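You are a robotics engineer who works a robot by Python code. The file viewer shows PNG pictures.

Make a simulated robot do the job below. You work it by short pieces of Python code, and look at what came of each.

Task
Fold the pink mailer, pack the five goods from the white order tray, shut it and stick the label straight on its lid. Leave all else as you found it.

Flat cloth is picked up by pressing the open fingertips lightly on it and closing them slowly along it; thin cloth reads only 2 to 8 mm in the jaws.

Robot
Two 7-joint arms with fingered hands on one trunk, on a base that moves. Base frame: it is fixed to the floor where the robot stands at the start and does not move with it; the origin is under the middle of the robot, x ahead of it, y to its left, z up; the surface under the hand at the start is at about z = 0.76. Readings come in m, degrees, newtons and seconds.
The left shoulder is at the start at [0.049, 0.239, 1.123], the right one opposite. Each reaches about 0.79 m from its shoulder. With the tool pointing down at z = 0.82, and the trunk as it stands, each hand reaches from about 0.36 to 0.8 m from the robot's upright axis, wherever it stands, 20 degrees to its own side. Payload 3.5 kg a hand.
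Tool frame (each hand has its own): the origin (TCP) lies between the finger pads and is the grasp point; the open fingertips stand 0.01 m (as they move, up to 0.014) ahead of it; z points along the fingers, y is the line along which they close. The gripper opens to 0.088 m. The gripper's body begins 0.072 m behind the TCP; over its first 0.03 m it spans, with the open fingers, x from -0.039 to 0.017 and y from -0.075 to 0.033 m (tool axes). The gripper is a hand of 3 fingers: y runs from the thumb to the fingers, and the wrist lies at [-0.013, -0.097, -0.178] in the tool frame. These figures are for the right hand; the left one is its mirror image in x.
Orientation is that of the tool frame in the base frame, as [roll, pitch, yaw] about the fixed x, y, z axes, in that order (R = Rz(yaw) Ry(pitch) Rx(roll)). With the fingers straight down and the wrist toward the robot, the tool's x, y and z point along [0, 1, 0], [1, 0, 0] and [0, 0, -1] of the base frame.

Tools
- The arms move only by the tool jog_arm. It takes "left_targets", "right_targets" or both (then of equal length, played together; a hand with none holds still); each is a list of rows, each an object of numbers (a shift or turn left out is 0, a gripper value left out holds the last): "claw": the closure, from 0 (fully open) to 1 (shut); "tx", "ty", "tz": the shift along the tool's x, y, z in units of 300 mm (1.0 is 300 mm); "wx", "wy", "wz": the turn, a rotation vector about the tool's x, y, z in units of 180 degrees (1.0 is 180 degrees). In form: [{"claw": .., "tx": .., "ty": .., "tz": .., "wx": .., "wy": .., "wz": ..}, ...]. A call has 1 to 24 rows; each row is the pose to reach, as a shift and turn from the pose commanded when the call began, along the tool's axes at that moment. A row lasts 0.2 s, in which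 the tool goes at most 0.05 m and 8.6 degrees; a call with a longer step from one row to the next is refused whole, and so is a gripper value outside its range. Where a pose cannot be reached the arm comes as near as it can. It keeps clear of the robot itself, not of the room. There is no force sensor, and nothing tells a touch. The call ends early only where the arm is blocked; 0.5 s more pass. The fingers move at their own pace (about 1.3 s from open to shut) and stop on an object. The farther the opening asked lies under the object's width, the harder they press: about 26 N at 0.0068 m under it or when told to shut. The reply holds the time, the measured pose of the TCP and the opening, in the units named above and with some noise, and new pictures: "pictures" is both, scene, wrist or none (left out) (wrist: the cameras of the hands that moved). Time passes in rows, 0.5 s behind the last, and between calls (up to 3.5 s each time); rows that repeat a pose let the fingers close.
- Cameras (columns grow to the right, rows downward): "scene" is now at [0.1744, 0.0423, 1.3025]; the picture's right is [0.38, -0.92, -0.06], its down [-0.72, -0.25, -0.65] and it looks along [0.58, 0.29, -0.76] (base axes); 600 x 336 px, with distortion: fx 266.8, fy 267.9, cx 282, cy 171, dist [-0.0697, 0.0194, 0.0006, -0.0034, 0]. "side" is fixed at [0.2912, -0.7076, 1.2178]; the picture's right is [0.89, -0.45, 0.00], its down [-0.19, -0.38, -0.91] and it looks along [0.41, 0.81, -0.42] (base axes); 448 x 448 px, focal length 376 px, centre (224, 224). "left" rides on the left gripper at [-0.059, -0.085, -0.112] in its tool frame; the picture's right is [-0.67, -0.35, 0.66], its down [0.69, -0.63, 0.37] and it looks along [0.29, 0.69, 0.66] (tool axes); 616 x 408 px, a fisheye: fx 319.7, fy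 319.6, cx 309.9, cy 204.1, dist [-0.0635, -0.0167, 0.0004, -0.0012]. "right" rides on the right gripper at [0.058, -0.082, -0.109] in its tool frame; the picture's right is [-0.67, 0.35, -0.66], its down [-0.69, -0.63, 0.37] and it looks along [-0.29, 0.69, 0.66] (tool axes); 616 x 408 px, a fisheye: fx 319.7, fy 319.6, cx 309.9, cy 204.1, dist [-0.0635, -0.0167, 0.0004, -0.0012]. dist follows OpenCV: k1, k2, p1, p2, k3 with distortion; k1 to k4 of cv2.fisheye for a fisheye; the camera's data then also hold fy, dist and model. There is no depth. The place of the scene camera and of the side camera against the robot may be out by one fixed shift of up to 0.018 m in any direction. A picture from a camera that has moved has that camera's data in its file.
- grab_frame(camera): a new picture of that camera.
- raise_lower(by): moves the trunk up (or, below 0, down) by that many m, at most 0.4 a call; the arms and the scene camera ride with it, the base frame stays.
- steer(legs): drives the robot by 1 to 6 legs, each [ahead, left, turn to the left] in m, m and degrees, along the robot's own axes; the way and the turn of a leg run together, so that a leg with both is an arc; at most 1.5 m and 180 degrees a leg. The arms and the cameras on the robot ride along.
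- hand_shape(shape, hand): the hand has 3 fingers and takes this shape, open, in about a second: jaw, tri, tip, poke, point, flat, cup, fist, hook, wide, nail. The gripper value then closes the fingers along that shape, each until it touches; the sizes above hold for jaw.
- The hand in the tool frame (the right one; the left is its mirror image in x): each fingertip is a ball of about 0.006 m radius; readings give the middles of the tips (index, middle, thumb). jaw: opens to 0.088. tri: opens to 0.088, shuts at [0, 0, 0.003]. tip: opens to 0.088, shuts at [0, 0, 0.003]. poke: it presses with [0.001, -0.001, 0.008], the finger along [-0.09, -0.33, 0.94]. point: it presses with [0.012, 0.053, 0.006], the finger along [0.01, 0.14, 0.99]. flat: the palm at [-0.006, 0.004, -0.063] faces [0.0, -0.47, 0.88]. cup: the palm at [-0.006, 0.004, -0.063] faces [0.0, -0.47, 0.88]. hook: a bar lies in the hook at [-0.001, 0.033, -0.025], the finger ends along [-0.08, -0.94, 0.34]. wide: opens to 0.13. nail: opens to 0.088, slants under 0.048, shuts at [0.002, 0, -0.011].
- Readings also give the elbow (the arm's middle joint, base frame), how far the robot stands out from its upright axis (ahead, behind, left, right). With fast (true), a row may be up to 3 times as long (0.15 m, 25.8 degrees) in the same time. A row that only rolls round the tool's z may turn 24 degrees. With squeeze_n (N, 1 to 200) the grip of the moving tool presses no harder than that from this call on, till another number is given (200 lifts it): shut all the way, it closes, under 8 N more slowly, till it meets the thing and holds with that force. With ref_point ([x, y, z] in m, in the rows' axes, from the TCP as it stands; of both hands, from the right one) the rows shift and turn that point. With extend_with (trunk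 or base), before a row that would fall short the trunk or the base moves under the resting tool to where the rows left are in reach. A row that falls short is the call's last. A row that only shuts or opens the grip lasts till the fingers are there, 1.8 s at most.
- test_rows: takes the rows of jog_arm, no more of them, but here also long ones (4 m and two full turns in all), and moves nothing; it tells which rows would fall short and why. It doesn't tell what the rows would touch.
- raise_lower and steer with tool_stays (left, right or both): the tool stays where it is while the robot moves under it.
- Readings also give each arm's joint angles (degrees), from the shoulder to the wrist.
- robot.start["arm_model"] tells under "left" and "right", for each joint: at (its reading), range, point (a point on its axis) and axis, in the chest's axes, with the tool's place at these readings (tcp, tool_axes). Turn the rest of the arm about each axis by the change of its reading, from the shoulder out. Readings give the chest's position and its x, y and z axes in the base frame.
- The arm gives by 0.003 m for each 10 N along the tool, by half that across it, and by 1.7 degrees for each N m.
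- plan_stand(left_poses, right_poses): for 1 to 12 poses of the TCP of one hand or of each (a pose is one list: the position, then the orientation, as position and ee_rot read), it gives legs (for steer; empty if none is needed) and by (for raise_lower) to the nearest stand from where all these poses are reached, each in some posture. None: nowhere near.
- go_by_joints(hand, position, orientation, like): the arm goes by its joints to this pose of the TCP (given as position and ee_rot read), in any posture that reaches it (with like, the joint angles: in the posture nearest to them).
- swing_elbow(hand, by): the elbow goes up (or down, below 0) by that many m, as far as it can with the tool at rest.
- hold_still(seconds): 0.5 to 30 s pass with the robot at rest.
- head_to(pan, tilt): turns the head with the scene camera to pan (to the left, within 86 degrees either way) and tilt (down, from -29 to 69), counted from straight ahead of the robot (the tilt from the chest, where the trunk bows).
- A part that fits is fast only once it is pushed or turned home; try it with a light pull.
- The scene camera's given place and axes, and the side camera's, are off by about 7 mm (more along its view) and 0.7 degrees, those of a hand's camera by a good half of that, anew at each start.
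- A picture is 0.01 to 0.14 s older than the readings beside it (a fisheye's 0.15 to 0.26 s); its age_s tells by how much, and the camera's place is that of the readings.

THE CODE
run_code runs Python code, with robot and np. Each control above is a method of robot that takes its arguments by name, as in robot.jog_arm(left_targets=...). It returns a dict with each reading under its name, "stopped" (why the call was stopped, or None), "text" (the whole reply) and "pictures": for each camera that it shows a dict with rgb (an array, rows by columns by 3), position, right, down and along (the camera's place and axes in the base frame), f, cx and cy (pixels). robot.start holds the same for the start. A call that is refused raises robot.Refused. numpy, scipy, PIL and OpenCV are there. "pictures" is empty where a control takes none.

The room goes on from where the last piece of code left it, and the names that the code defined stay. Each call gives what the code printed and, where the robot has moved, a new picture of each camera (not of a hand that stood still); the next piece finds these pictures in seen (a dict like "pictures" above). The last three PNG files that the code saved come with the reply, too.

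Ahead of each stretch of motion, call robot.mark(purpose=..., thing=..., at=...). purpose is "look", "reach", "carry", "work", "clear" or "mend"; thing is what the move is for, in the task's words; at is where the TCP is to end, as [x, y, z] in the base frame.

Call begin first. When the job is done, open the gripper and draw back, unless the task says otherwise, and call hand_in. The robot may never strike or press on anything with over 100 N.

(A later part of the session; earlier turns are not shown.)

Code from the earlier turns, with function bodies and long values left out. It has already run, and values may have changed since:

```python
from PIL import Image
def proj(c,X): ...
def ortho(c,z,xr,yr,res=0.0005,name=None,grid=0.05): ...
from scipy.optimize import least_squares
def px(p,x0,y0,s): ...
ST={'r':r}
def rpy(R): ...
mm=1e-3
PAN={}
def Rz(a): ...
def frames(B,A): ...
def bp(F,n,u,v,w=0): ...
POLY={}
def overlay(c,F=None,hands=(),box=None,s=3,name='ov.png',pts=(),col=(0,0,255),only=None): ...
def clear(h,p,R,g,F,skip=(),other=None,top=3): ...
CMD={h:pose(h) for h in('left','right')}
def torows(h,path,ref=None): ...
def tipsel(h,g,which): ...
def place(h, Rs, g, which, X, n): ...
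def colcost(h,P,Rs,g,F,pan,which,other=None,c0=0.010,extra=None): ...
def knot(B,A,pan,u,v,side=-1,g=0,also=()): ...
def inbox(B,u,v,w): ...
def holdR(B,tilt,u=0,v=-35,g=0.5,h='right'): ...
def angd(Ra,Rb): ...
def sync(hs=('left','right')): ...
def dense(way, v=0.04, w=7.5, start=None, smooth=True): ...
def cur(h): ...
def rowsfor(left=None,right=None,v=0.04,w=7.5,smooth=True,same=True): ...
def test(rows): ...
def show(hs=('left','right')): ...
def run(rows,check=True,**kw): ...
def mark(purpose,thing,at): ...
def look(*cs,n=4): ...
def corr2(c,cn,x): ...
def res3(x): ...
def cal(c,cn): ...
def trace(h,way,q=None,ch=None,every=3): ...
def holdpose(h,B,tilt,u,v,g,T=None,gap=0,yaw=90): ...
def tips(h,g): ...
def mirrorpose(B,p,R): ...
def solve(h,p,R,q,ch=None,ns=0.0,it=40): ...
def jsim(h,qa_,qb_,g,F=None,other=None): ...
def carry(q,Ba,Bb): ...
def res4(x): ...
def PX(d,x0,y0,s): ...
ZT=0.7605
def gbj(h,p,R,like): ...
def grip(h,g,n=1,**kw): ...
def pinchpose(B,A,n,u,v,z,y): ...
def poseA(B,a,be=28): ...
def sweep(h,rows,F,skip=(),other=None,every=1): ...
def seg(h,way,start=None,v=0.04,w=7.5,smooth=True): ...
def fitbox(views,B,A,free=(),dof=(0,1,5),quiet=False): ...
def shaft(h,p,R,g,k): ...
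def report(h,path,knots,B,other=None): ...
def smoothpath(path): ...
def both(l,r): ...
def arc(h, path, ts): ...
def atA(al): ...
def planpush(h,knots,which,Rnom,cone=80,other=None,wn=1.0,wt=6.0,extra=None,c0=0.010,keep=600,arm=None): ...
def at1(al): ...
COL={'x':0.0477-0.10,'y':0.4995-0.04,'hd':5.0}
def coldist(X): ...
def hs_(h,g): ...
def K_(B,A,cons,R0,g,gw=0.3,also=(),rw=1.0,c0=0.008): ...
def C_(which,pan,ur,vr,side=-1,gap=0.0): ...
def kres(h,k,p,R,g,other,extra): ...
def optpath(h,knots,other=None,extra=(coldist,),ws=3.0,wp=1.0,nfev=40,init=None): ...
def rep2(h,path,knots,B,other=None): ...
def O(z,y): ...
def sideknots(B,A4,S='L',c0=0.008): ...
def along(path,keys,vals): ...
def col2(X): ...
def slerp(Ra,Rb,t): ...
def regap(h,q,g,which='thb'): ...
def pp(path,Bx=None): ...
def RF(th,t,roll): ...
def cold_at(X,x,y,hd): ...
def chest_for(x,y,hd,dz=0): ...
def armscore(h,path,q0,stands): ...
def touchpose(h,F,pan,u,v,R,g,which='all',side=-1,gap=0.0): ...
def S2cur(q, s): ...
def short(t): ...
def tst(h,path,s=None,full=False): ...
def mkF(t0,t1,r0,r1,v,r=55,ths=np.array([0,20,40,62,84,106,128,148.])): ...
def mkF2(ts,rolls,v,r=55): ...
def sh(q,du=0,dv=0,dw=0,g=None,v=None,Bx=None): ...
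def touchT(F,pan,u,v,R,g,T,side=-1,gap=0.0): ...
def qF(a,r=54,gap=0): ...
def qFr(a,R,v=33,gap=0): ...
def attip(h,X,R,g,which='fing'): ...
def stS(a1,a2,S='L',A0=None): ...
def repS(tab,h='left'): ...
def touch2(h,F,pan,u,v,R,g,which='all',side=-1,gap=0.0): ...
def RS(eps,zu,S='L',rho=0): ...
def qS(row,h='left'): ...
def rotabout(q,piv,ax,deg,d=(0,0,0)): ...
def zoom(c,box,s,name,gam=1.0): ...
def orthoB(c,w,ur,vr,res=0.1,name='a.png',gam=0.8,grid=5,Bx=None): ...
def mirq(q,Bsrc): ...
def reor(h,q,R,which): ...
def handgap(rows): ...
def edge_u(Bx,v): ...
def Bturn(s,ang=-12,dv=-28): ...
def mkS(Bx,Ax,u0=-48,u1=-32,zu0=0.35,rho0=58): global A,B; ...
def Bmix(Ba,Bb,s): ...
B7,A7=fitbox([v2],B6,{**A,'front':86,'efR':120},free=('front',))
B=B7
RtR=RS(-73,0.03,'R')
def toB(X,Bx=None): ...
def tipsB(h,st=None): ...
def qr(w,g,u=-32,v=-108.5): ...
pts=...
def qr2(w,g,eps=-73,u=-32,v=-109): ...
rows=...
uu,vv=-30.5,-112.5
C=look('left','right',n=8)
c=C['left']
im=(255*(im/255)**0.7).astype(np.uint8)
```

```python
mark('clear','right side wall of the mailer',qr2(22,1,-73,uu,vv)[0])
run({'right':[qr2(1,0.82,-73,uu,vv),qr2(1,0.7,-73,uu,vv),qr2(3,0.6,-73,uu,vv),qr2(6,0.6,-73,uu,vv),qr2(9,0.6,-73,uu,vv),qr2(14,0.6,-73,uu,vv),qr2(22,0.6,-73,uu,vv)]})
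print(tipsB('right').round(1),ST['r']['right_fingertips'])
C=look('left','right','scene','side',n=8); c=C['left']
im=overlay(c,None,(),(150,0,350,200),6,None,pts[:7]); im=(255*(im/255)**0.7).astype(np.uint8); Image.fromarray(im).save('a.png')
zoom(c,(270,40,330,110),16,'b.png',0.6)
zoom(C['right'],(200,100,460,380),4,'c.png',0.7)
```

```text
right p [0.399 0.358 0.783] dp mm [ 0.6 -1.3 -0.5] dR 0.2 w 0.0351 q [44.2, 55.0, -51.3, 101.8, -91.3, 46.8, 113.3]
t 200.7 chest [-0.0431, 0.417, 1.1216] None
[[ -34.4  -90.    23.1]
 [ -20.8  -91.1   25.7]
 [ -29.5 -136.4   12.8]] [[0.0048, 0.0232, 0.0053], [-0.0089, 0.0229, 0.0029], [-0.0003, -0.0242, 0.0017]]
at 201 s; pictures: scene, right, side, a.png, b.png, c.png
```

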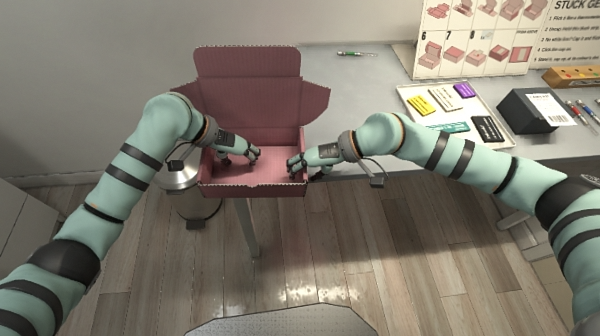

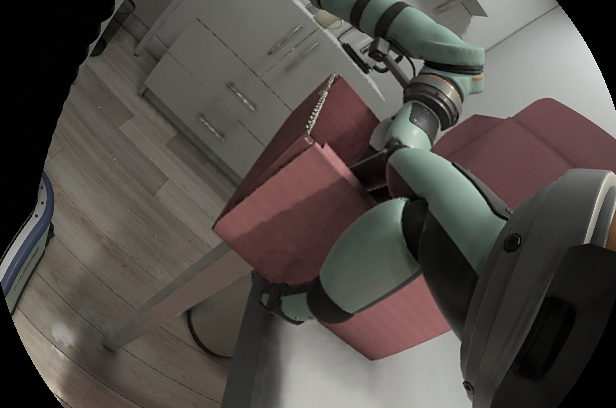

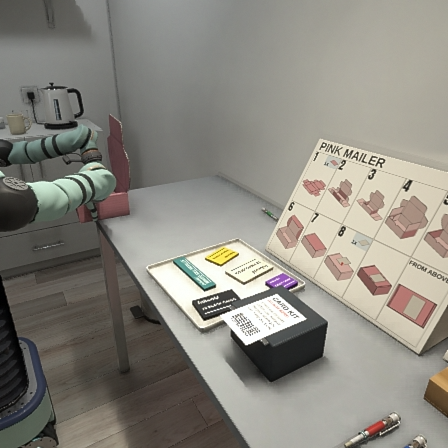

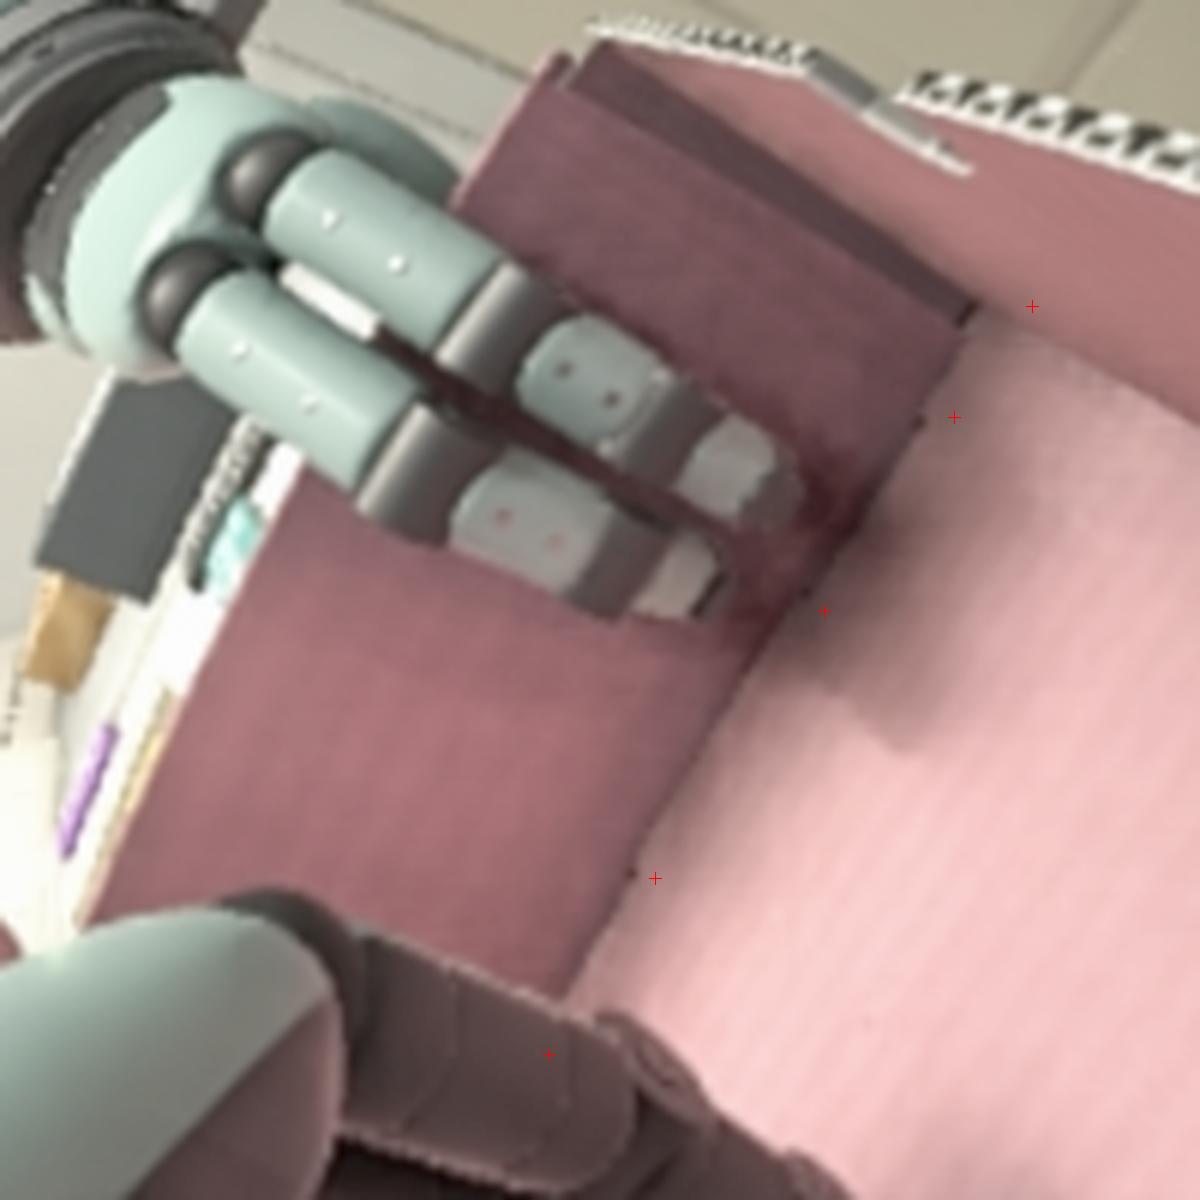

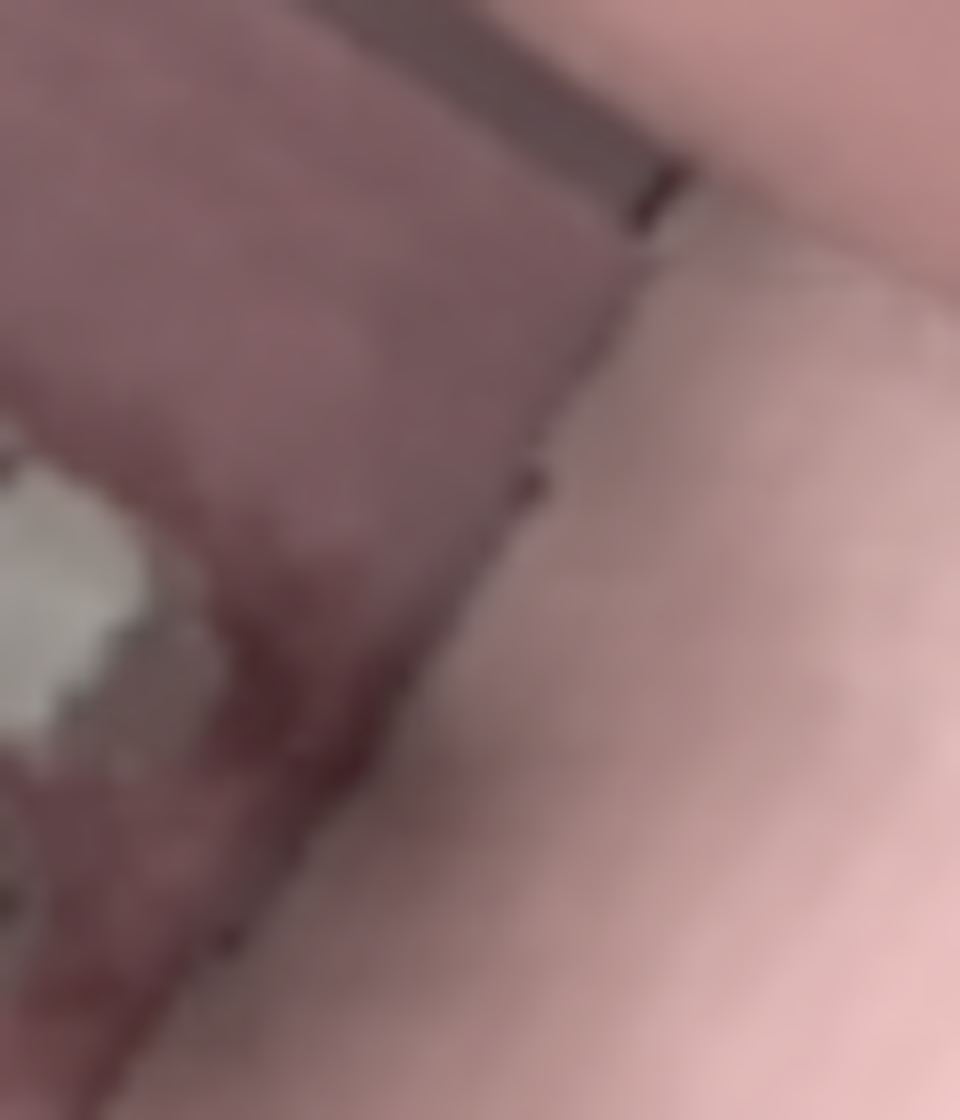

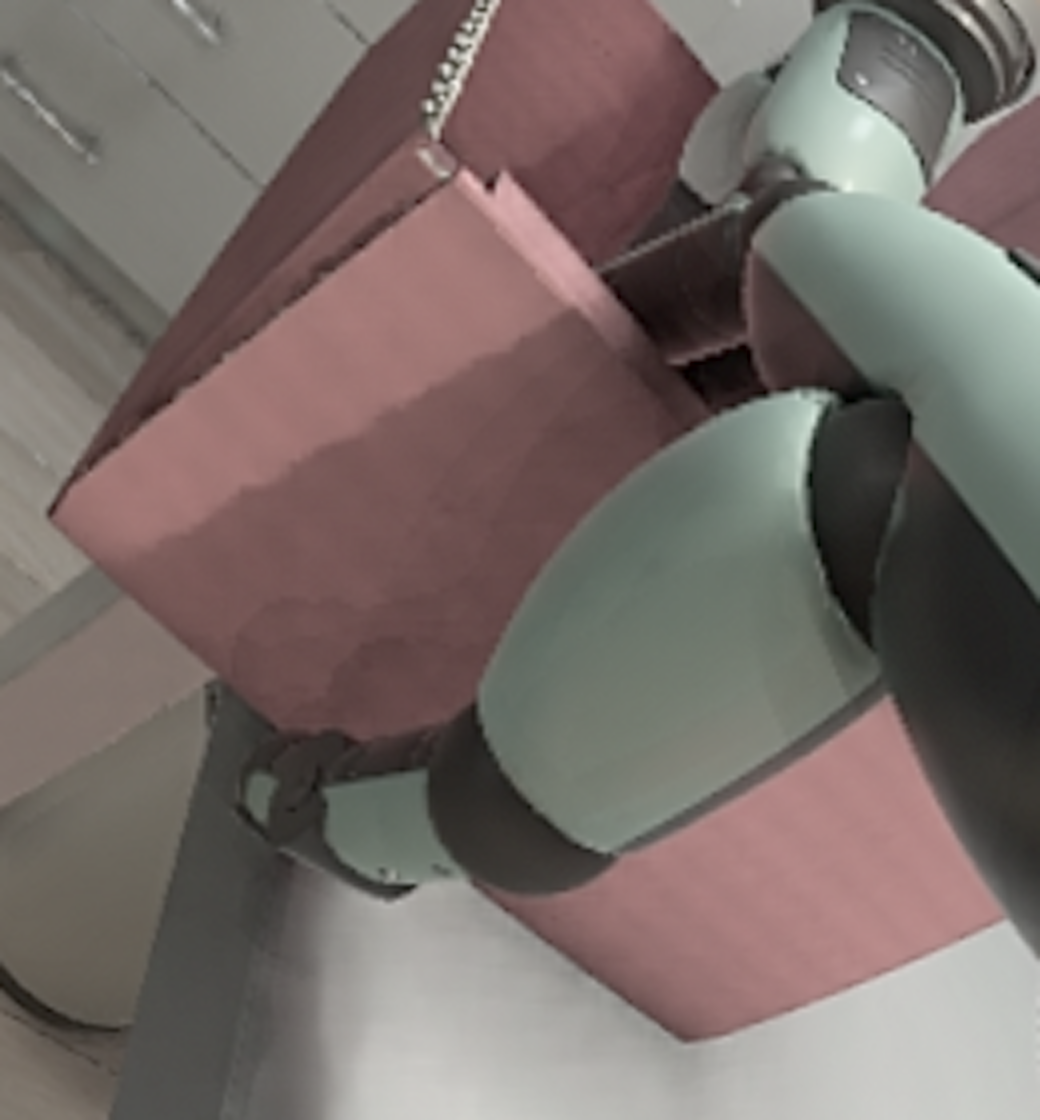

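```python
print(PAN)
A8=dict(A7,front=86,efR=90,ebR=90,oR=90,sR=90,iR=90)
Bq=(B[0]+B[1]@np.array([0.001,-0.0052,0]),B[1])
overlay(C['scene'],frames(Bq,A8),(),(160,35,345,210),6,'a.png',only=('front','back','lid','tuck','dL','dR','sL','sR','base'))
zoom(C['scene'],(160,35,345,210),6,'b.png',0.8)
overlay(C['side'],frames(Bq,A8),(),(60,100,160,230),8,'c.png',only=('front','back','lid','tuck','dR','oR'))
```

```text
{'base': (None, None, None, [(np.float64(-72.343), np.float64(-109.5055)), (np.float64(72.343), np.float64(-109.5055)), (np.float64(72.343), np.float64(109.5055)), (np.float64(-72.343), np.float64(109.5055))]), 'front': ('base', (np.float64(-72.343), np.float64(0.0)), (-1, 0), [(np.float64(-140.0283), np.float64(-108.019)), (np.float64(-72.343), np.float64(-108.019)), (np.float64(-72.343), np.float64(108.019)), (np.float64(-140.0283), np.float64(108.019))]), 'back': ('base', (np.float64(72.343), np.float64(0.0)), (1, 0), [(np.float64(72.343), np.float64(-108.019)), (np.float64(141.1184), np.float64(-108.019)), (np.float64(141.1184), np.float64(108.019)), (np.float64(72.343), np.float64(108.019))]), 'lid': ('back', (np.float64(141.1184), np.float64(0.0)), (1, 0), [(np.float64(141.1184), np.float64(-100.091)), (np.float64(277.48), np.float64(-100.091)), (np.float64(277.48), np.float64(100.091)), (np.float64(141.1184), np.float64(100.091))]), 'tuck': ('lid', (np.float64(277.48), np.float64(0.0)), (1, 0), [(np.float64(277.48), np.float64(-96.127)), (np.float64(322.075), np.float64(-96.127)), (np.float64(331.985), np.float64(-91.172)), (np.float64(335.949), np.float64(-81.262)), (np.float64(335.949), np.float64(81.262)), (np.float64(331.985), np.float64(91.172)), (np.float64(322.075), np.float64(96.127)), (np.float64(277.48), np.float64(96.127))]), 'efL': ('front', (np.float64(0.0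), np.float64(108.019)), (0, 1), [(np.float64(-74.325), np.float64(108.019)), (np.float64(-74.325), np.float64(173.425)), (np.float64(-122.884), np.float64(173.425)), (np.float64(-136.758), np.float64(150.632)), (np.float64(-138.74), np.float64(108.019))]), 'ebL': ('back', (np.float64(0.0), np.float64(108.019)), (0, 1), [(np.float64(74.325), np.float64(108.019)), (np.float64(74.325), np.float64(173.425)), (np.float64(121.2984), np.float64(173.425)), (np.float64(136.758), np.float64(150.632)), (np.float64(139.731), np.float64(108.019))]), 'dL': ('lid', (np.float64(0.0), np.float64(100.091)), (0, 1), [(np.float64(142.2085), np.float64(100.091)), (np.float64(145.677), np.float64(112.974)), (np.float64(155.587), np.float64(127.839)), (np.float64(174.416), np.float64(145.677)), (np.float64(199.191), np.float64(159.0555)), (np.float64(249.732), np.float64(159.0555)), (np.float64(274.507), np.float64(100.091))]), 'oL': ('base', (np.float64(0.0), np.float64(109.5055)), (0, 1), [(np.float64(-73.334), np.float64(109.5055)), (np.float64(73.334), np.float64(109.5055)), (np.float64(73.334), np.float64(179.7674)), (np.float64(-73.334), np.float64(179.7674))]), 'sL': ('oL', (np.float64(0.0), np.float64(179.7674)), (0, 1), [(np.float64(-66.397), np.float64(179.7674)), (np.float64(66.397), np.float64(179.7674)), (np.float64(66.397), np.float64(186.308)), (np.float64(-66.397), np.float64(186.308))]), 'iL': ('sL', (np.float64(0.0), np.float64(186.308)), (0, 1), [(np.float64(-65.406), np.float64(186.308)), (np.float64(65.406), np.float64(186.308)), (np.float64(65.406), np.float64(253.2005)), (np.float64(-65.406), np.float64(253.2005))]), 'efR': ('front', (np.float64(0.0), np.float64(-108.019)), (0, -1), [(np.float64(-74.325), np.float64(-108.019)), (np.float64(-74.325), np.float64(-173.425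)), (np.float64(-122.884), np.float64(-173.425)), (np.float64(-136.758), np.float64(-150.632)), (np.float64(-138.74), np.float64(-108.019))]), 'ebR': ('back', (np.float64(0.0), np.float64(-108.019)), (0, -1), [(np.float64(74.325), np.float64(-108.019)), (np.float64(74.325), np.float64(-173.425)), (np.float64(121.2984), np.float64(-173.425)), (np.float64(136.758), np.float64(-150.632)), (np.float64(139.731), np.float64(-108.019))]), 'dR': ('lid', (np.float64(0.0), np.float64(-100.091)), (0, -1), [(np.float64(142.2085), np.float64(-100.091)), (np.float64(145.677), np.float64(-112.974)), (np.float64(155.587), np.float64(-127.839)), (np.float64(174.416), np.float64(-145.677)), (np.float64(199.191), np.float64(-159.0555)), (np.float64(249.732), np.float64(-159.0555)), (np.float64(274.507), np.float64(-100.091))]), 'oR': ('base', (np.float64(0.0), np.float64(-109.5055)), (0, -1), [(np.float64(-73.334), np.float64(-109.5055)), (np.float64(73.334), np.float64(-109.5055)), (np.float64(73.334), np.float64(-179.7674)), (np.float64(-73.334), np.float64(-179.7674))]), 'sR': ('oR', (np.float64(0.0), np.float64(-179.7674)), (0, -1), [(np.float64(-66.397), np.float64(-179.7674)), (np.float64(66.397), np.float64(-179.7674)), (np.float64(66.397), np.float64(-186.308)), (np.float64(-66.397), np.float64(-186.308))]), 'iR': ('sR', (np.float64(0.0), np.float64(-186.308)), (0, -1), [(np.float64(-65.406), np.float64(-186.308)), (np.float64(65.406), np.float64(-186.308)), (np.float64(65.406), np.float64(-253.2005)), (np.float64(-65.406), np.float64(-253.2005))])}
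at 201 s; pictures: a.png, b.png, c.png
```

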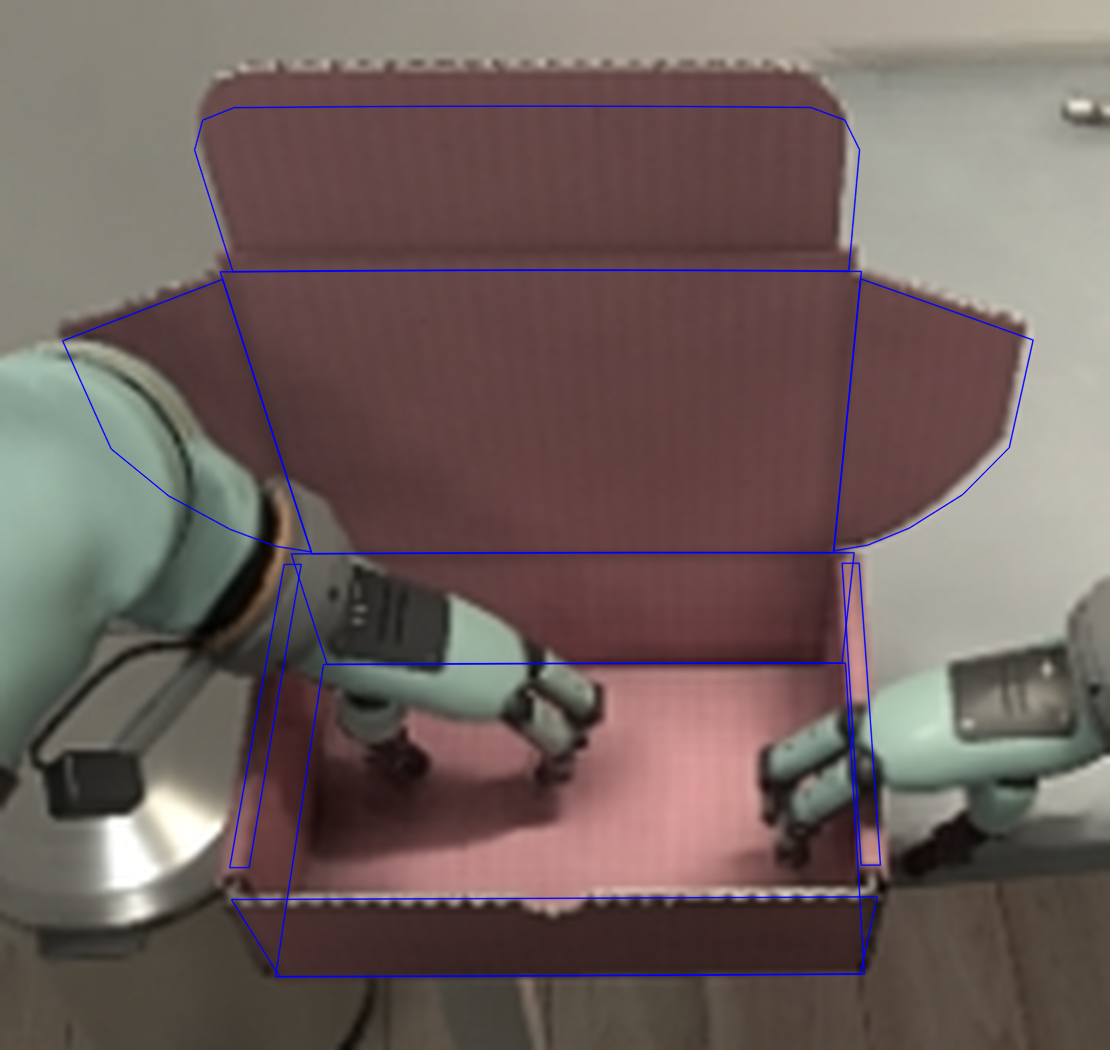

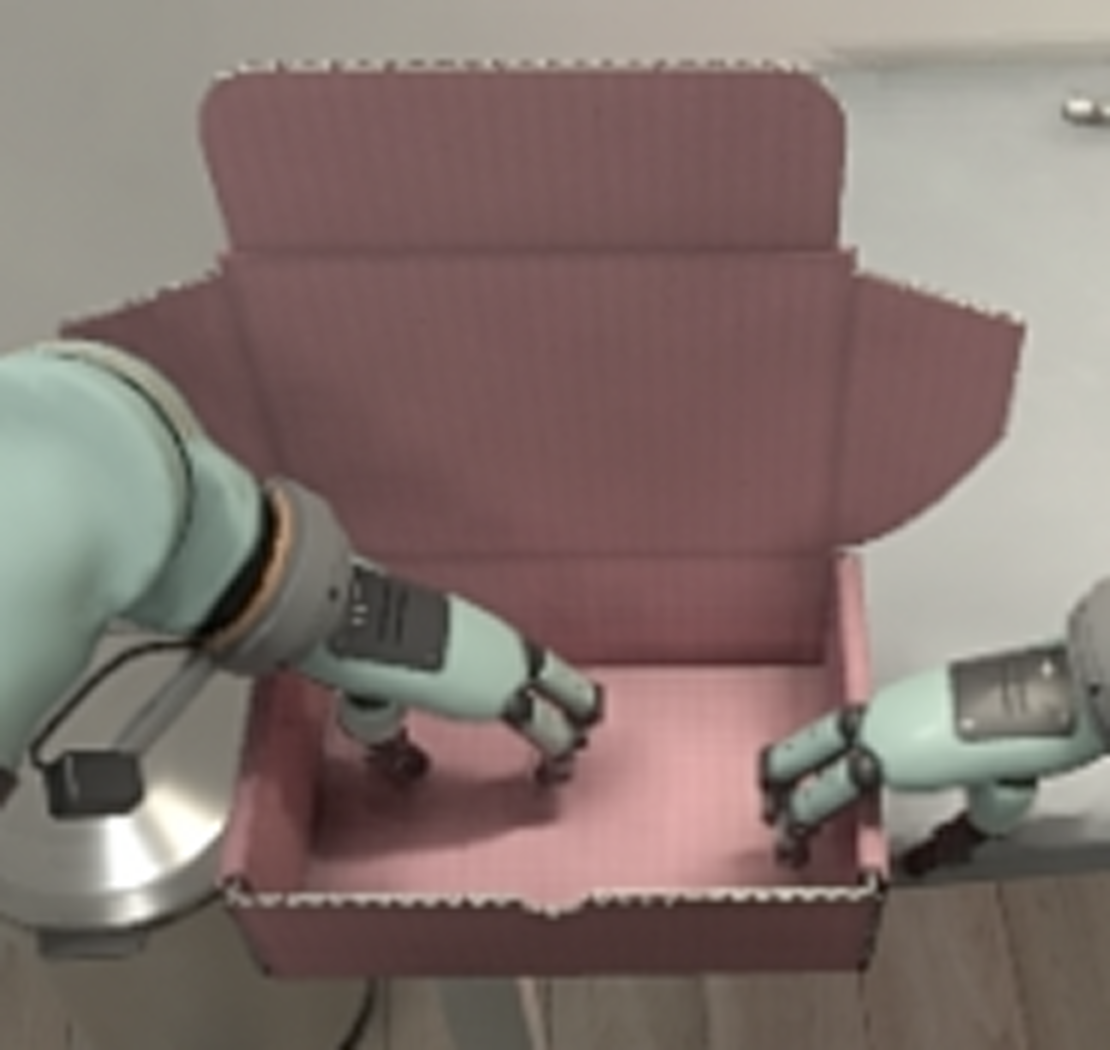

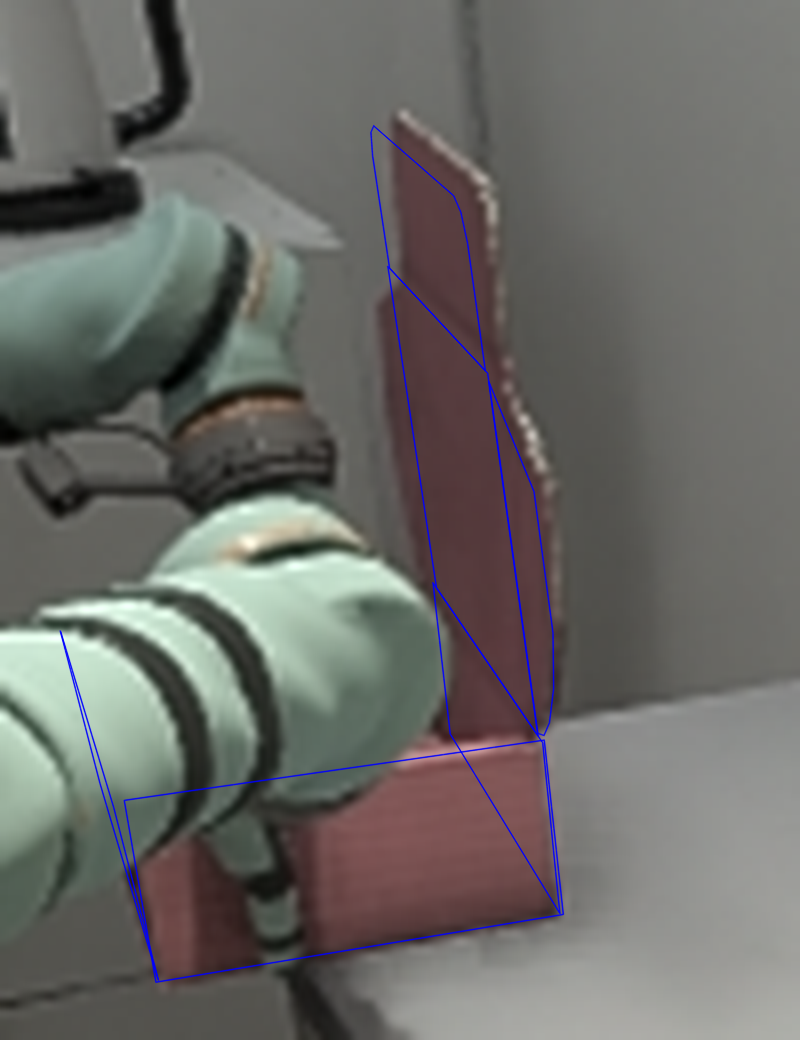

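```python
so=lambda x,y:px((x,y),160,35,6); si=lambda x,y:px((x,y),60,100,8)
def fres(x,ret=False):
    Bn=(B[0]+np.array([x[0],x[1],0])*mm,Rz(x[2])@B[1]); An=dict(A8,back=x[3],lid=x[4],front=x[5]); F=frames(Bn,An)
    Ll,Lt,Lf,Lw=x[6:10]; dS=np.array(x[10:12])
    o=[]
    for c,l,off in [(C['scene'],[(('lid',Ll,Lw),so(219,254)),(('lid',Ll,-Lw),so(857,249)),(('lid',Lf,159),so(61,325)),(('lid',Lf,-159),so(1026,322)),(('lid',Lt,0),so(520,68)),
        (('back',141.1,-105),so(850,551)),(('base',-73,110),so(268,975)),(('base',-73,-110),so(865,968)),(('front',-140,108),so(228,897)),(('front',-140,-108),so(880,893)),(('base',71,-101.5),so(825,665))],0),
        (C['side'],[(('lid',Lt,83),si(398,112)),(('lid',Lt,-83),si(486,180)),(('lid',Lf,-159),si(552,480)),(('base',73,-111),si(562,912)),(('base',-73,-111),si(160,985)),(('oR',73,-181),si(548,735))],dS)]:
        for k,uv in l: o+=list(proj(c,bp(F,*k))[0]+off-uv)
    o+=list(dS*0.5)+[(x[3]-89)*0.2]
    if ret: return Bn,An
    return np.array(o)
s=least_squares(fres,[1,-5,0,89,-2,86,280,340,250,100,0,0]); print(s.x.round(1)); print(s.fun.round(1))
Bn,An=fres(s.x,True); print(Bn[0],rpy(Bn[1]))
print(tipsB('left').round(1))
```

```text
[  2.2  -4.5   0.2  90.3  -2.1  85.8 278.7 340.3 251.5 100.3  -0.2  -0.1]
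[ 0.1 -0.2  0.1  0.2  0.1 -0.1  0.4 -0.2 -0.   0.  -1.1  0.1  0.9  0.2 -0.1  0.6  0.4  0.1 -0.7 -0.  -0.1 -0.4  0.  -0.1 -0.1  0.   0.   0.3  0.4  0.2  0.1 -0.4 -0.3
 -0.  -0.1 -0.   0.3]
[0.433 0.466 0.761] [ 0.     0.    -1.204]
[[13.5  4.8  8. ]
 [26.2  5.2 10.3]
 [17.5 59.4  9. ]]
at 201 s; pictures: none, as the robot has not moved
```

```python
B=Bn; A9=dict(An)
def setpoly(n,pl,hp=None):
    par,hp0,od,_=PAN[n]; PAN[n]=(par,hp0 if hp is None else hp,od,pl); POLY[n]=np.array(pl,float)*mm
setpoly('lid',[(141.1,-100.2),(278.7,-100.2),(278.7,100.2),(141.1,100.2)])
setpoly('tuck',[(278.7,-96),(326,-96),(336,-91),(340.3,-81),(340.3,81),(336,91),(326,96),(278.7,96)],(278.7,0.0))
dl=[(142.2,100.1),(145.7,113),(155.6,127.8),(174.4,145.7),(199.5,159),(251.3,159),(274.5,100.1)]
setpoly('dL',dl); setpoly('dR',[(a,-b) for a,b in dl][::-1])
F=frames(B,A9)
for zu in (0.3,0.38,0.45):
  for wt in (28,36):
    Rc=RS(-78,zu,'R'); g=0.62
    T=tips('right',g); p=inbox(B,64.5,-95.3,wt)-Rc@T[1]
    print(zu,wt,toB(p).round(0),toB(T@Rc.T+p).round(0).tolist(),clear('right',p,Rc,g,F,top=7))
```

```text
0.3 28 [[  55. -118.   23.]] [[51.0, -95.0, 24.0], [65.0, -95.0, 28.0], [56.0, -140.0, 16.0]] [(-4.3, 'iR', 'idx'), (-4.3, 'sR', 'idx'), (0.9, 'back', 'mid'), (0.9, 'iR', 'mid'), (2.0, 'ebR', 'idx'), (2.1, 'oR', 'idx'), (3.1, 'sR', 'mid')]
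0.3 36 [[  55. -118.   31.]] [[51.0, -95.0, 32.0], [65.0, -95.0, 36.0], [56.0, -140.0, 24.0]] [(-1.9, 'iR', 'idx'), (-1.9, 'sR', 'idx'), (0.8, 'back', 'mid'), (0.9, 'iR', 'mid'), (3.9, 'ebR', 'idx'), (4.0, 'oR', 'idx'), (5.9, 'ebR', 'mid')]
0.38 28 [[  55. -117.   23.]] [[51.0, -95.0, 23.0], [65.0, -95.0, 28.0], [56.0, -140.0, 16.0]] [(-4.0, 'iR', 'idx'), (-3.8, 'sR', 'idx'), (0.9, 'back', 'mid'), (0.9, 'iR', 'mid'), (2.1, 'oR', 'idx'), (2.2, 'ebR', 'idx'), (2.7, 'sR', 'mid')]
0.38 36 [[  55. -117.   31.]] [[51.0, -95.0, 31.0], [65.0, -95.0, 36.0], [56.0, -140.0, 24.0]] [(-2.5, 'iR', 'idx'), (-2.5, 'sR', 'idx'), (0.8, 'back', 'mid'), (0.9, 'iR', 'mid'), (4.0, 'ebR', 'idx'), (4.0, 'oR', 'idx'), (5.9, 'ebR', 'mid')]
0.45 28 [[  55. -117.   22.]] [[52.0, -94.0, 22.0], [65.0, -95.0, 28.0], [56.0, -140.0, 15.0]] [(-4.5, 'iR', 'idx'), (-4.5, 'sR', 'idx'), (0.4, 'oR', 'palm'), (0.4, 'sR', 'palm'), (0.9, 'back', 'mid'), (0.9, 'iR', 'mid'), (1.8, 'oR', 'idx')]
0.45 36 [[  55. -117.   30.]] [[52.0, -94.0, 30.0], [65.0, -95.0, 36.0], [56.0, -140.0, 23.0]] [(-2.0, 'iR', 'idx'), (-2.0, 'sR', 'idx'), (0.8, 'back', 'mid'), (0.9, 'iR', 'mid'), (3.8, 'oR', 'idx'), (4.0, 'ebR', 'idx'), (5.9, 'ebR', 'mid')]
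at 201 s; pictures: none, as the robot has not moved
```

```python
for eps,g in ((-85,0.7),(-88,0.7),(-85,0.75)):
  for zu in (0.25,0.32):
    Rc=RS(eps,zu,'R')
    T=tips('right',g); p=inbox(B,64.5,-95.3,30)-Rc@T[1]
    print(eps,g,zu,toB(p).round(0),toB(T@Rc.T+p).round(0).tolist(),clear('right',p,Rc,g,F,top=6),clear('right',p,Rc,g,{k:F[k] for k in('lid','dR','tuck')},top=2))
Rc=RS(-85,0.3,'R'); g=0.7; T=tips('right',g); qC=(inbox(B,63,-94,30)-Rc@T[1],Rc,g)
rr=seg('right',[sh(qC,-30,7,3,g=0.65,v=0.03),sh(qC,0,0,0,v=0.012)])
qL0=cur('left'); print(toB(qL0[0]).round(1))
RL1=O((0.15,-0.25,-1),(0.45,-1,0))
qL1=(inbox(B,-20,95,125),RL1,0.5)
ll=seg('left',[sh(qL0,0,0,14,v=0.012),sh(qL0,-4,4,60,v=0.03),(inbox(B,-8,62,108),slerp(qL0[1],RL1,0.5),0.5),qL1])
rows=both(ll,rr); print(len(ll),len(rr),test(rows)); print(sweep('right',rows,F),sweep('left',{'left':ll[2:]},F),min(handgap(rows)))
```

```text
-85 0.7 0.25 [[  55. -114.   29.]] [[51.0, -95.0, 27.0], [65.0, -95.0, 30.0], [56.0, -134.0, 25.0]] [(0.8, 'iR', 'idx'), (0.9, 'back', 'mid'), (0.9, 'iR', 'mid'), (3.9, 'sR', 'idx'), (5.9, 'ebR', 'idx'), (5.9, 'ebR', 'mid')] [(6.2, 'lid', 'mid'), (8.6, 'dR', 'flg')]
-85 0.7 0.32 [[  55. -114.   28.]] [[51.0, -95.0, 26.0], [65.0, -95.0, 30.0], [56.0, -134.0, 24.0]] [(0.9, 'back', 'mid'), (0.9, 'iR', 'idx'), (0.9, 'iR', 'mid'), (4.1, 'sR', 'idx'), (5.9, 'ebR', 'mid'), (6.0, 'ebR', 'idx')] [(8.9, 'lid', 'mid'), (15.5, 'dR', 'flg')]
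-88 0.7 0.25 [[  55. -115.   30.]] [[51.0, -95.0, 27.0], [65.0, -95.0, 30.0], [56.0, -134.0, 27.0]] [(0.7, 'iR', 'idx'), (0.9, 'back', 'mid'), (0.9, 'iR', 'mid'), (4.4, 'dR', 'flg'), (5.7, 'ebR', 'idx'), (5.9, 'ebR', 'mid')] [(4.4, 'dR', 'flg'), (6.1, 'lid', 'mid')]
-88 0.7 0.32 [[  55. -114.   29.]] [[51.0, -95.0, 26.0], [65.0, -95.0, 30.0], [56.0, -134.0, 26.0]] [(0.7, 'iR', 'idx'), (0.9, 'back', 'mid'), (0.9, 'iR', 'mid'), (5.8, 'ebR', 'idx'), (5.9, 'ebR', 'mid'), (6.2, 'sR', 'idx')] [(8.9, 'lid', 'mid'), (11.5, 'dR', 'flg')]
-85 0.75 0.25 [[  55. -112.   29.]] [[51.0, -95.0, 27.0], [65.0, -95.0, 30.0], [56.0, -130.0, 25.0]] [(0.9, 'back', 'mid'), (0.9, 'iR', 'idx'), (0.9, 'iR', 'mid'), (5.4, 'sR', 'idx'), (5.9, 'ebR', 'mid'), (6.0, 'ebR', 'idx')] [(6.1, 'lid', 'mid'), (7.8, 'dR', 'flg')]
-85 0.75 0.32 [[  55. -112.   28.]] [[51.0, -95.0, 26.0], [65.0, -95.0, 30.0], [56.0, -130.0, 25.0]] [(0.9, 'back', 'mid'), (0.9, 'iR', 'mid'), (1.0, 'iR', 'idx'), (5.8, 'sR', 'idx'), (5.9, 'ebR', 'mid'), (6.0, 'ebR', 'idx')] [(8.8, 'lid', 'mid'), (14.0, 'dR', 'flg')]
[[13.9 38.4  4.6]]
7 6 every row is in reach
[((2.2, 'iR', 'idx'), 5), ((2.2, 'iR', 'idx'), 6), ((6.1, 'iR', 'idx'), 0)] [((22.0, 'iL', 'thb'), 1), ((24.7, 'iL', 'thb'), 0), ((27.4, 'iL', 'thb'), 2)] 53
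at 201 s; pictures: scene, side
```

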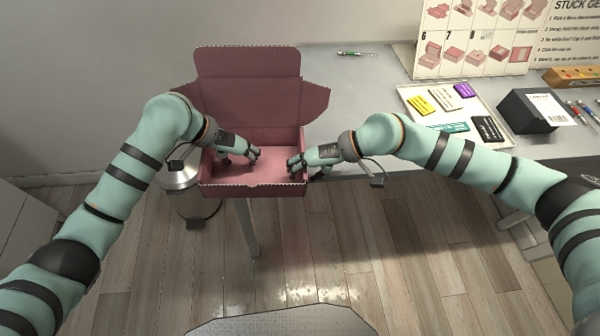

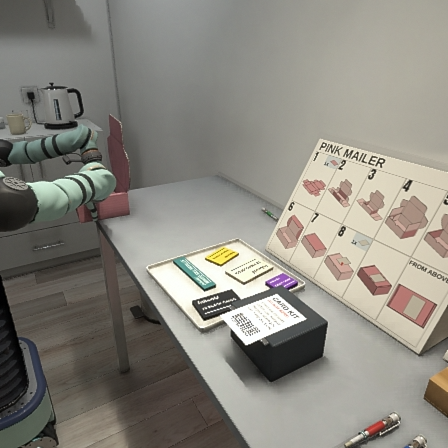

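```python
RL1=O((0.05,-0.15,-1),(0,-1,0))
qL1=(inbox(B,0,150,145),RL1,0.5)
ll=seg('left',[sh(qL0,0,0,14,v=0.012),sh(qL0,-2,3,58,v=0.035),(inbox(B,8,66,112),slerp(qL0[1],RL1,0.5),0.5),qL1])
rows=both(ll,rr); print(len(ll),len(rr),test(rows)); s1=sweep('left',{'left':ll[2:]},F); print(s1,min(handgap(rows)))
if s1[0][0][0]>8:
    mark('reach','pink mailer',qC[0])
    run(rows,squeeze_n=200)
    print(tipsB('right').round(1))
```

```text
7 6 every row is in reach
[((24.9, 'iL', 'thb'), 0), ((26.0, 'iL', 'thb'), 1), ((41.1, 'sL', 'thb'), 2)] 52
left p [0.439 0.617 0.905] dp mm [ 2.5  0.6 -1.7] dR 0.3 w 0.0429 q [52.0, 38.6, -17.4, 87.7, 126.5, -111.2, -23.0]
right p [0.486 0.352 0.789] dp mm [ 1.1 -0.4 -0.7] dR 0.3 w 0.0234 q [55.7, 53.0, -57.6, 95.3, -110.7, 45.4, 122.7]
t 203.1 chest [-0.0403, 0.4183, 1.1224] None
[[  50.9  -93.9   24.3]
 [  63.6  -94.    29.5]
 [  55.4 -133.6   23.1]]
at 203 s; pictures: scene, right, left, side
```

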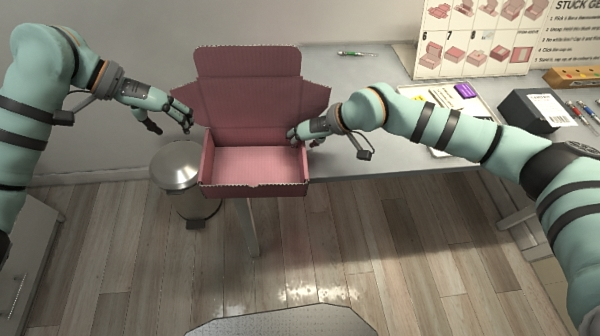

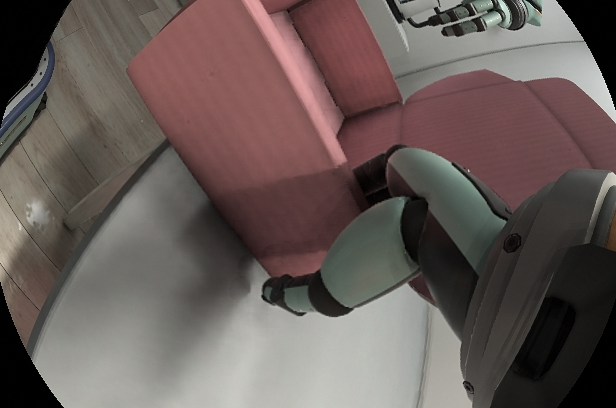

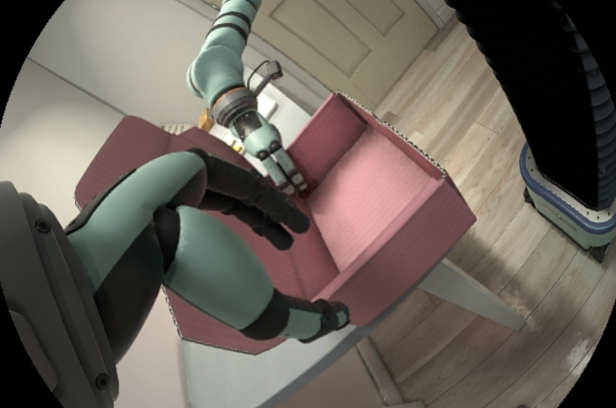

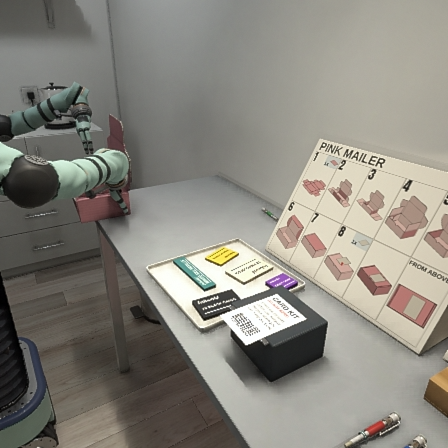

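```python
a=ortho(C['scene'],ZT+0.008,(0.42,0.82),(-0.42,0.14),0.0005,'a.png')
b=ortho(C['side'],ZT+0.008,(0.42,0.82),(-0.42,0.14),0.0005,'b.png')
print(ST['r']['text'][-700:])
```

```text
right_ee_rot: [174.9, 17.6, 177.3]
right_gripper_width: 0.0234
right_shape: jaw
right_fingertips: [[0.0051, 0.0193, 0.0038], [-0.0086, 0.0196, 0.0027], [0.0002, -0.0204, 0.0031]]
right_joint angles: [55.7, 53.0, -57.6, 95.3, -110.7, 45.4, 122.7]
right_elbow: [0.2585, 0.0207, 1.0071]
left joints allow a turn about the tool's z of: [60.0, -130.0]
right joints allow a turn about the tool's z of: [40.0, -250.0]
trunk travel left (down, up): [-0.2, 0.254]
robot x, y, heading: [-0.064, 0.4121, 5.6]
stands out: [0.595, 0.26, 0.457, 0.497]
chest position: [-0.0403, 0.4183, 1.1224]
chest axes: [[0.9797, 0.0995, -0.174], [-0.101, 0.9949, -0.0001], [0.1731, 0.0176, 0.9847]]
head pan, tilt: [-8.1, 48.1]
at 203 s; pictures: a.png, b.png
```

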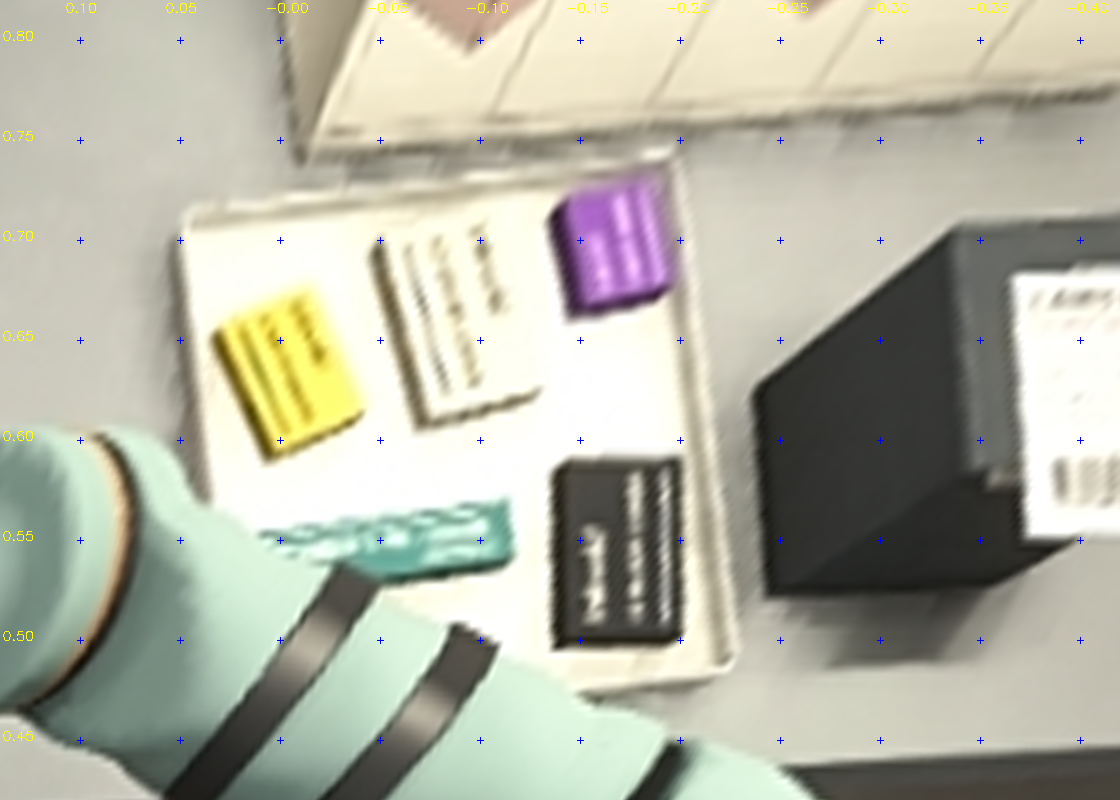

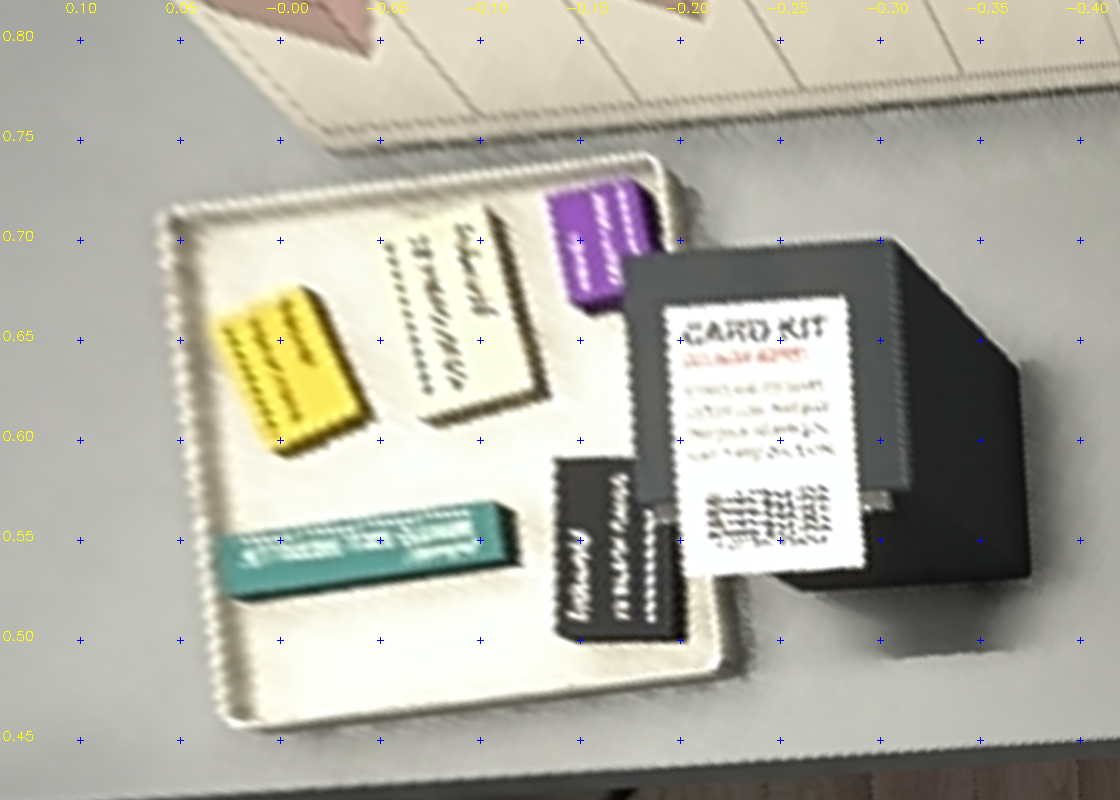

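```python
def go(legs,**kw):
    r=robot.steer(legs=legs,**kw); ST['r']=r; print(r['stopped'],r['robot x, y, heading'],r['t'])
    ST['r']=robot.hold_still(seconds=0.5); sync(); x_,y_,h_=ST['r']['robot x, y, heading']; COL.update(x=x_,y=y_,hd=h_); show()
d=np.array([0.112,-0.25,0]); dl_=Rz(5.6).T@d; print(dl_)
mark('carry','pink mailer',CMD['right'][0]+d)
go([[float(dl_[0]),float(dl_[1]),0.0]])
```

```text
[ 0.087 -0.26   0.   ]
None [0.0448, 0.1624, 5.7] 213.3
left p [0.549 0.364 0.906] dp mm [0. 0. 0.] dR 0.0 w 0.0429 q [51.9, 38.7, -17.4, 87.8, 126.5, -111.1, -23.0]
right p [0.597 0.099 0.787] dp mm [0. 0. 0.] dR 0.0 w 0.0234 q [55.7, 52.9, -57.6, 95.2, -110.7, 45.4, 122.6]
t 213.8 chest [0.0719, 0.1678, 1.1221] None
at 214 s; pictures: scene, right, left, side
```

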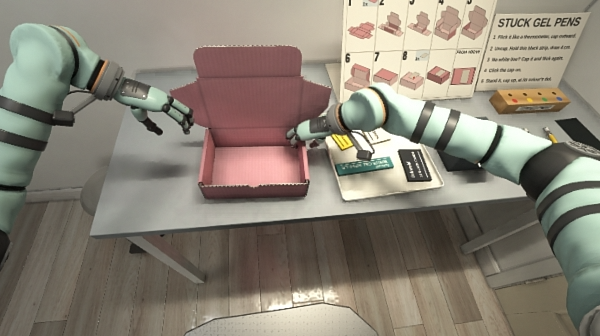

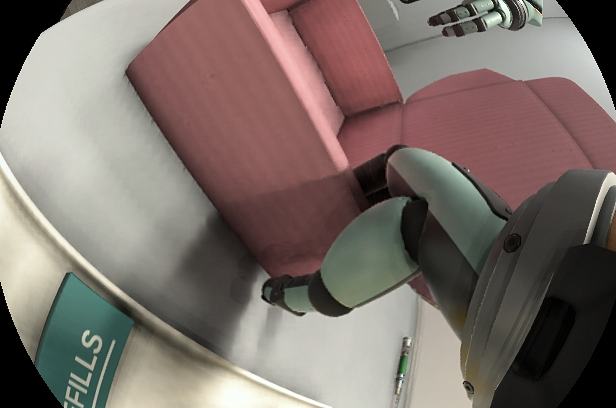

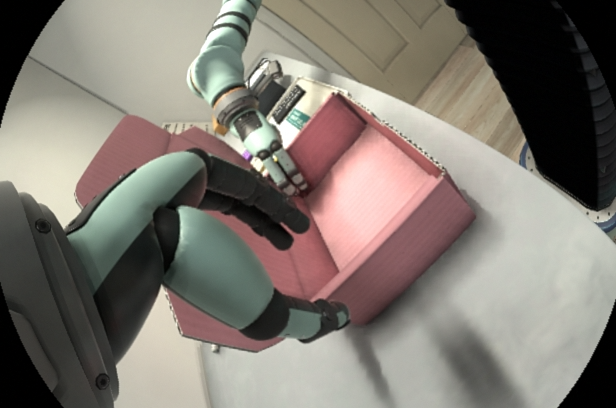

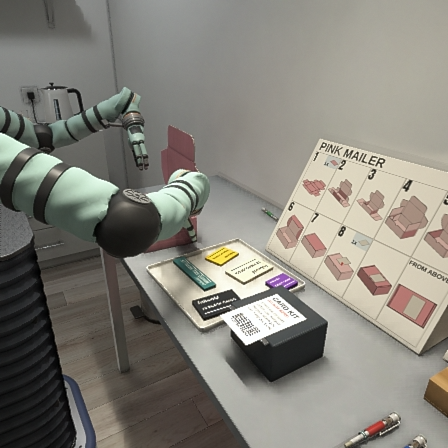

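```python
Cprev=C
C=look('scene','side','left','right',n=8)
Bg=(B[0]+np.array([0.111,-0.253,0]),B[1])
overlay(C['scene'],frames(Bg,A9),(),(160,35,345,210),6,'a.png',only=('front','back','lid','tuck','dL','dR','sL','sR','base'))
ortho(C['scene'],ZT+0.008,(0.44,0.78),(-0.26,0.08),0.0003,'b.png')
zoom(C['side'],(130,230,340,390),6,'c.png',1.2)
```

```text
at 214 s; pictures: a.png, b.png, c.png
```

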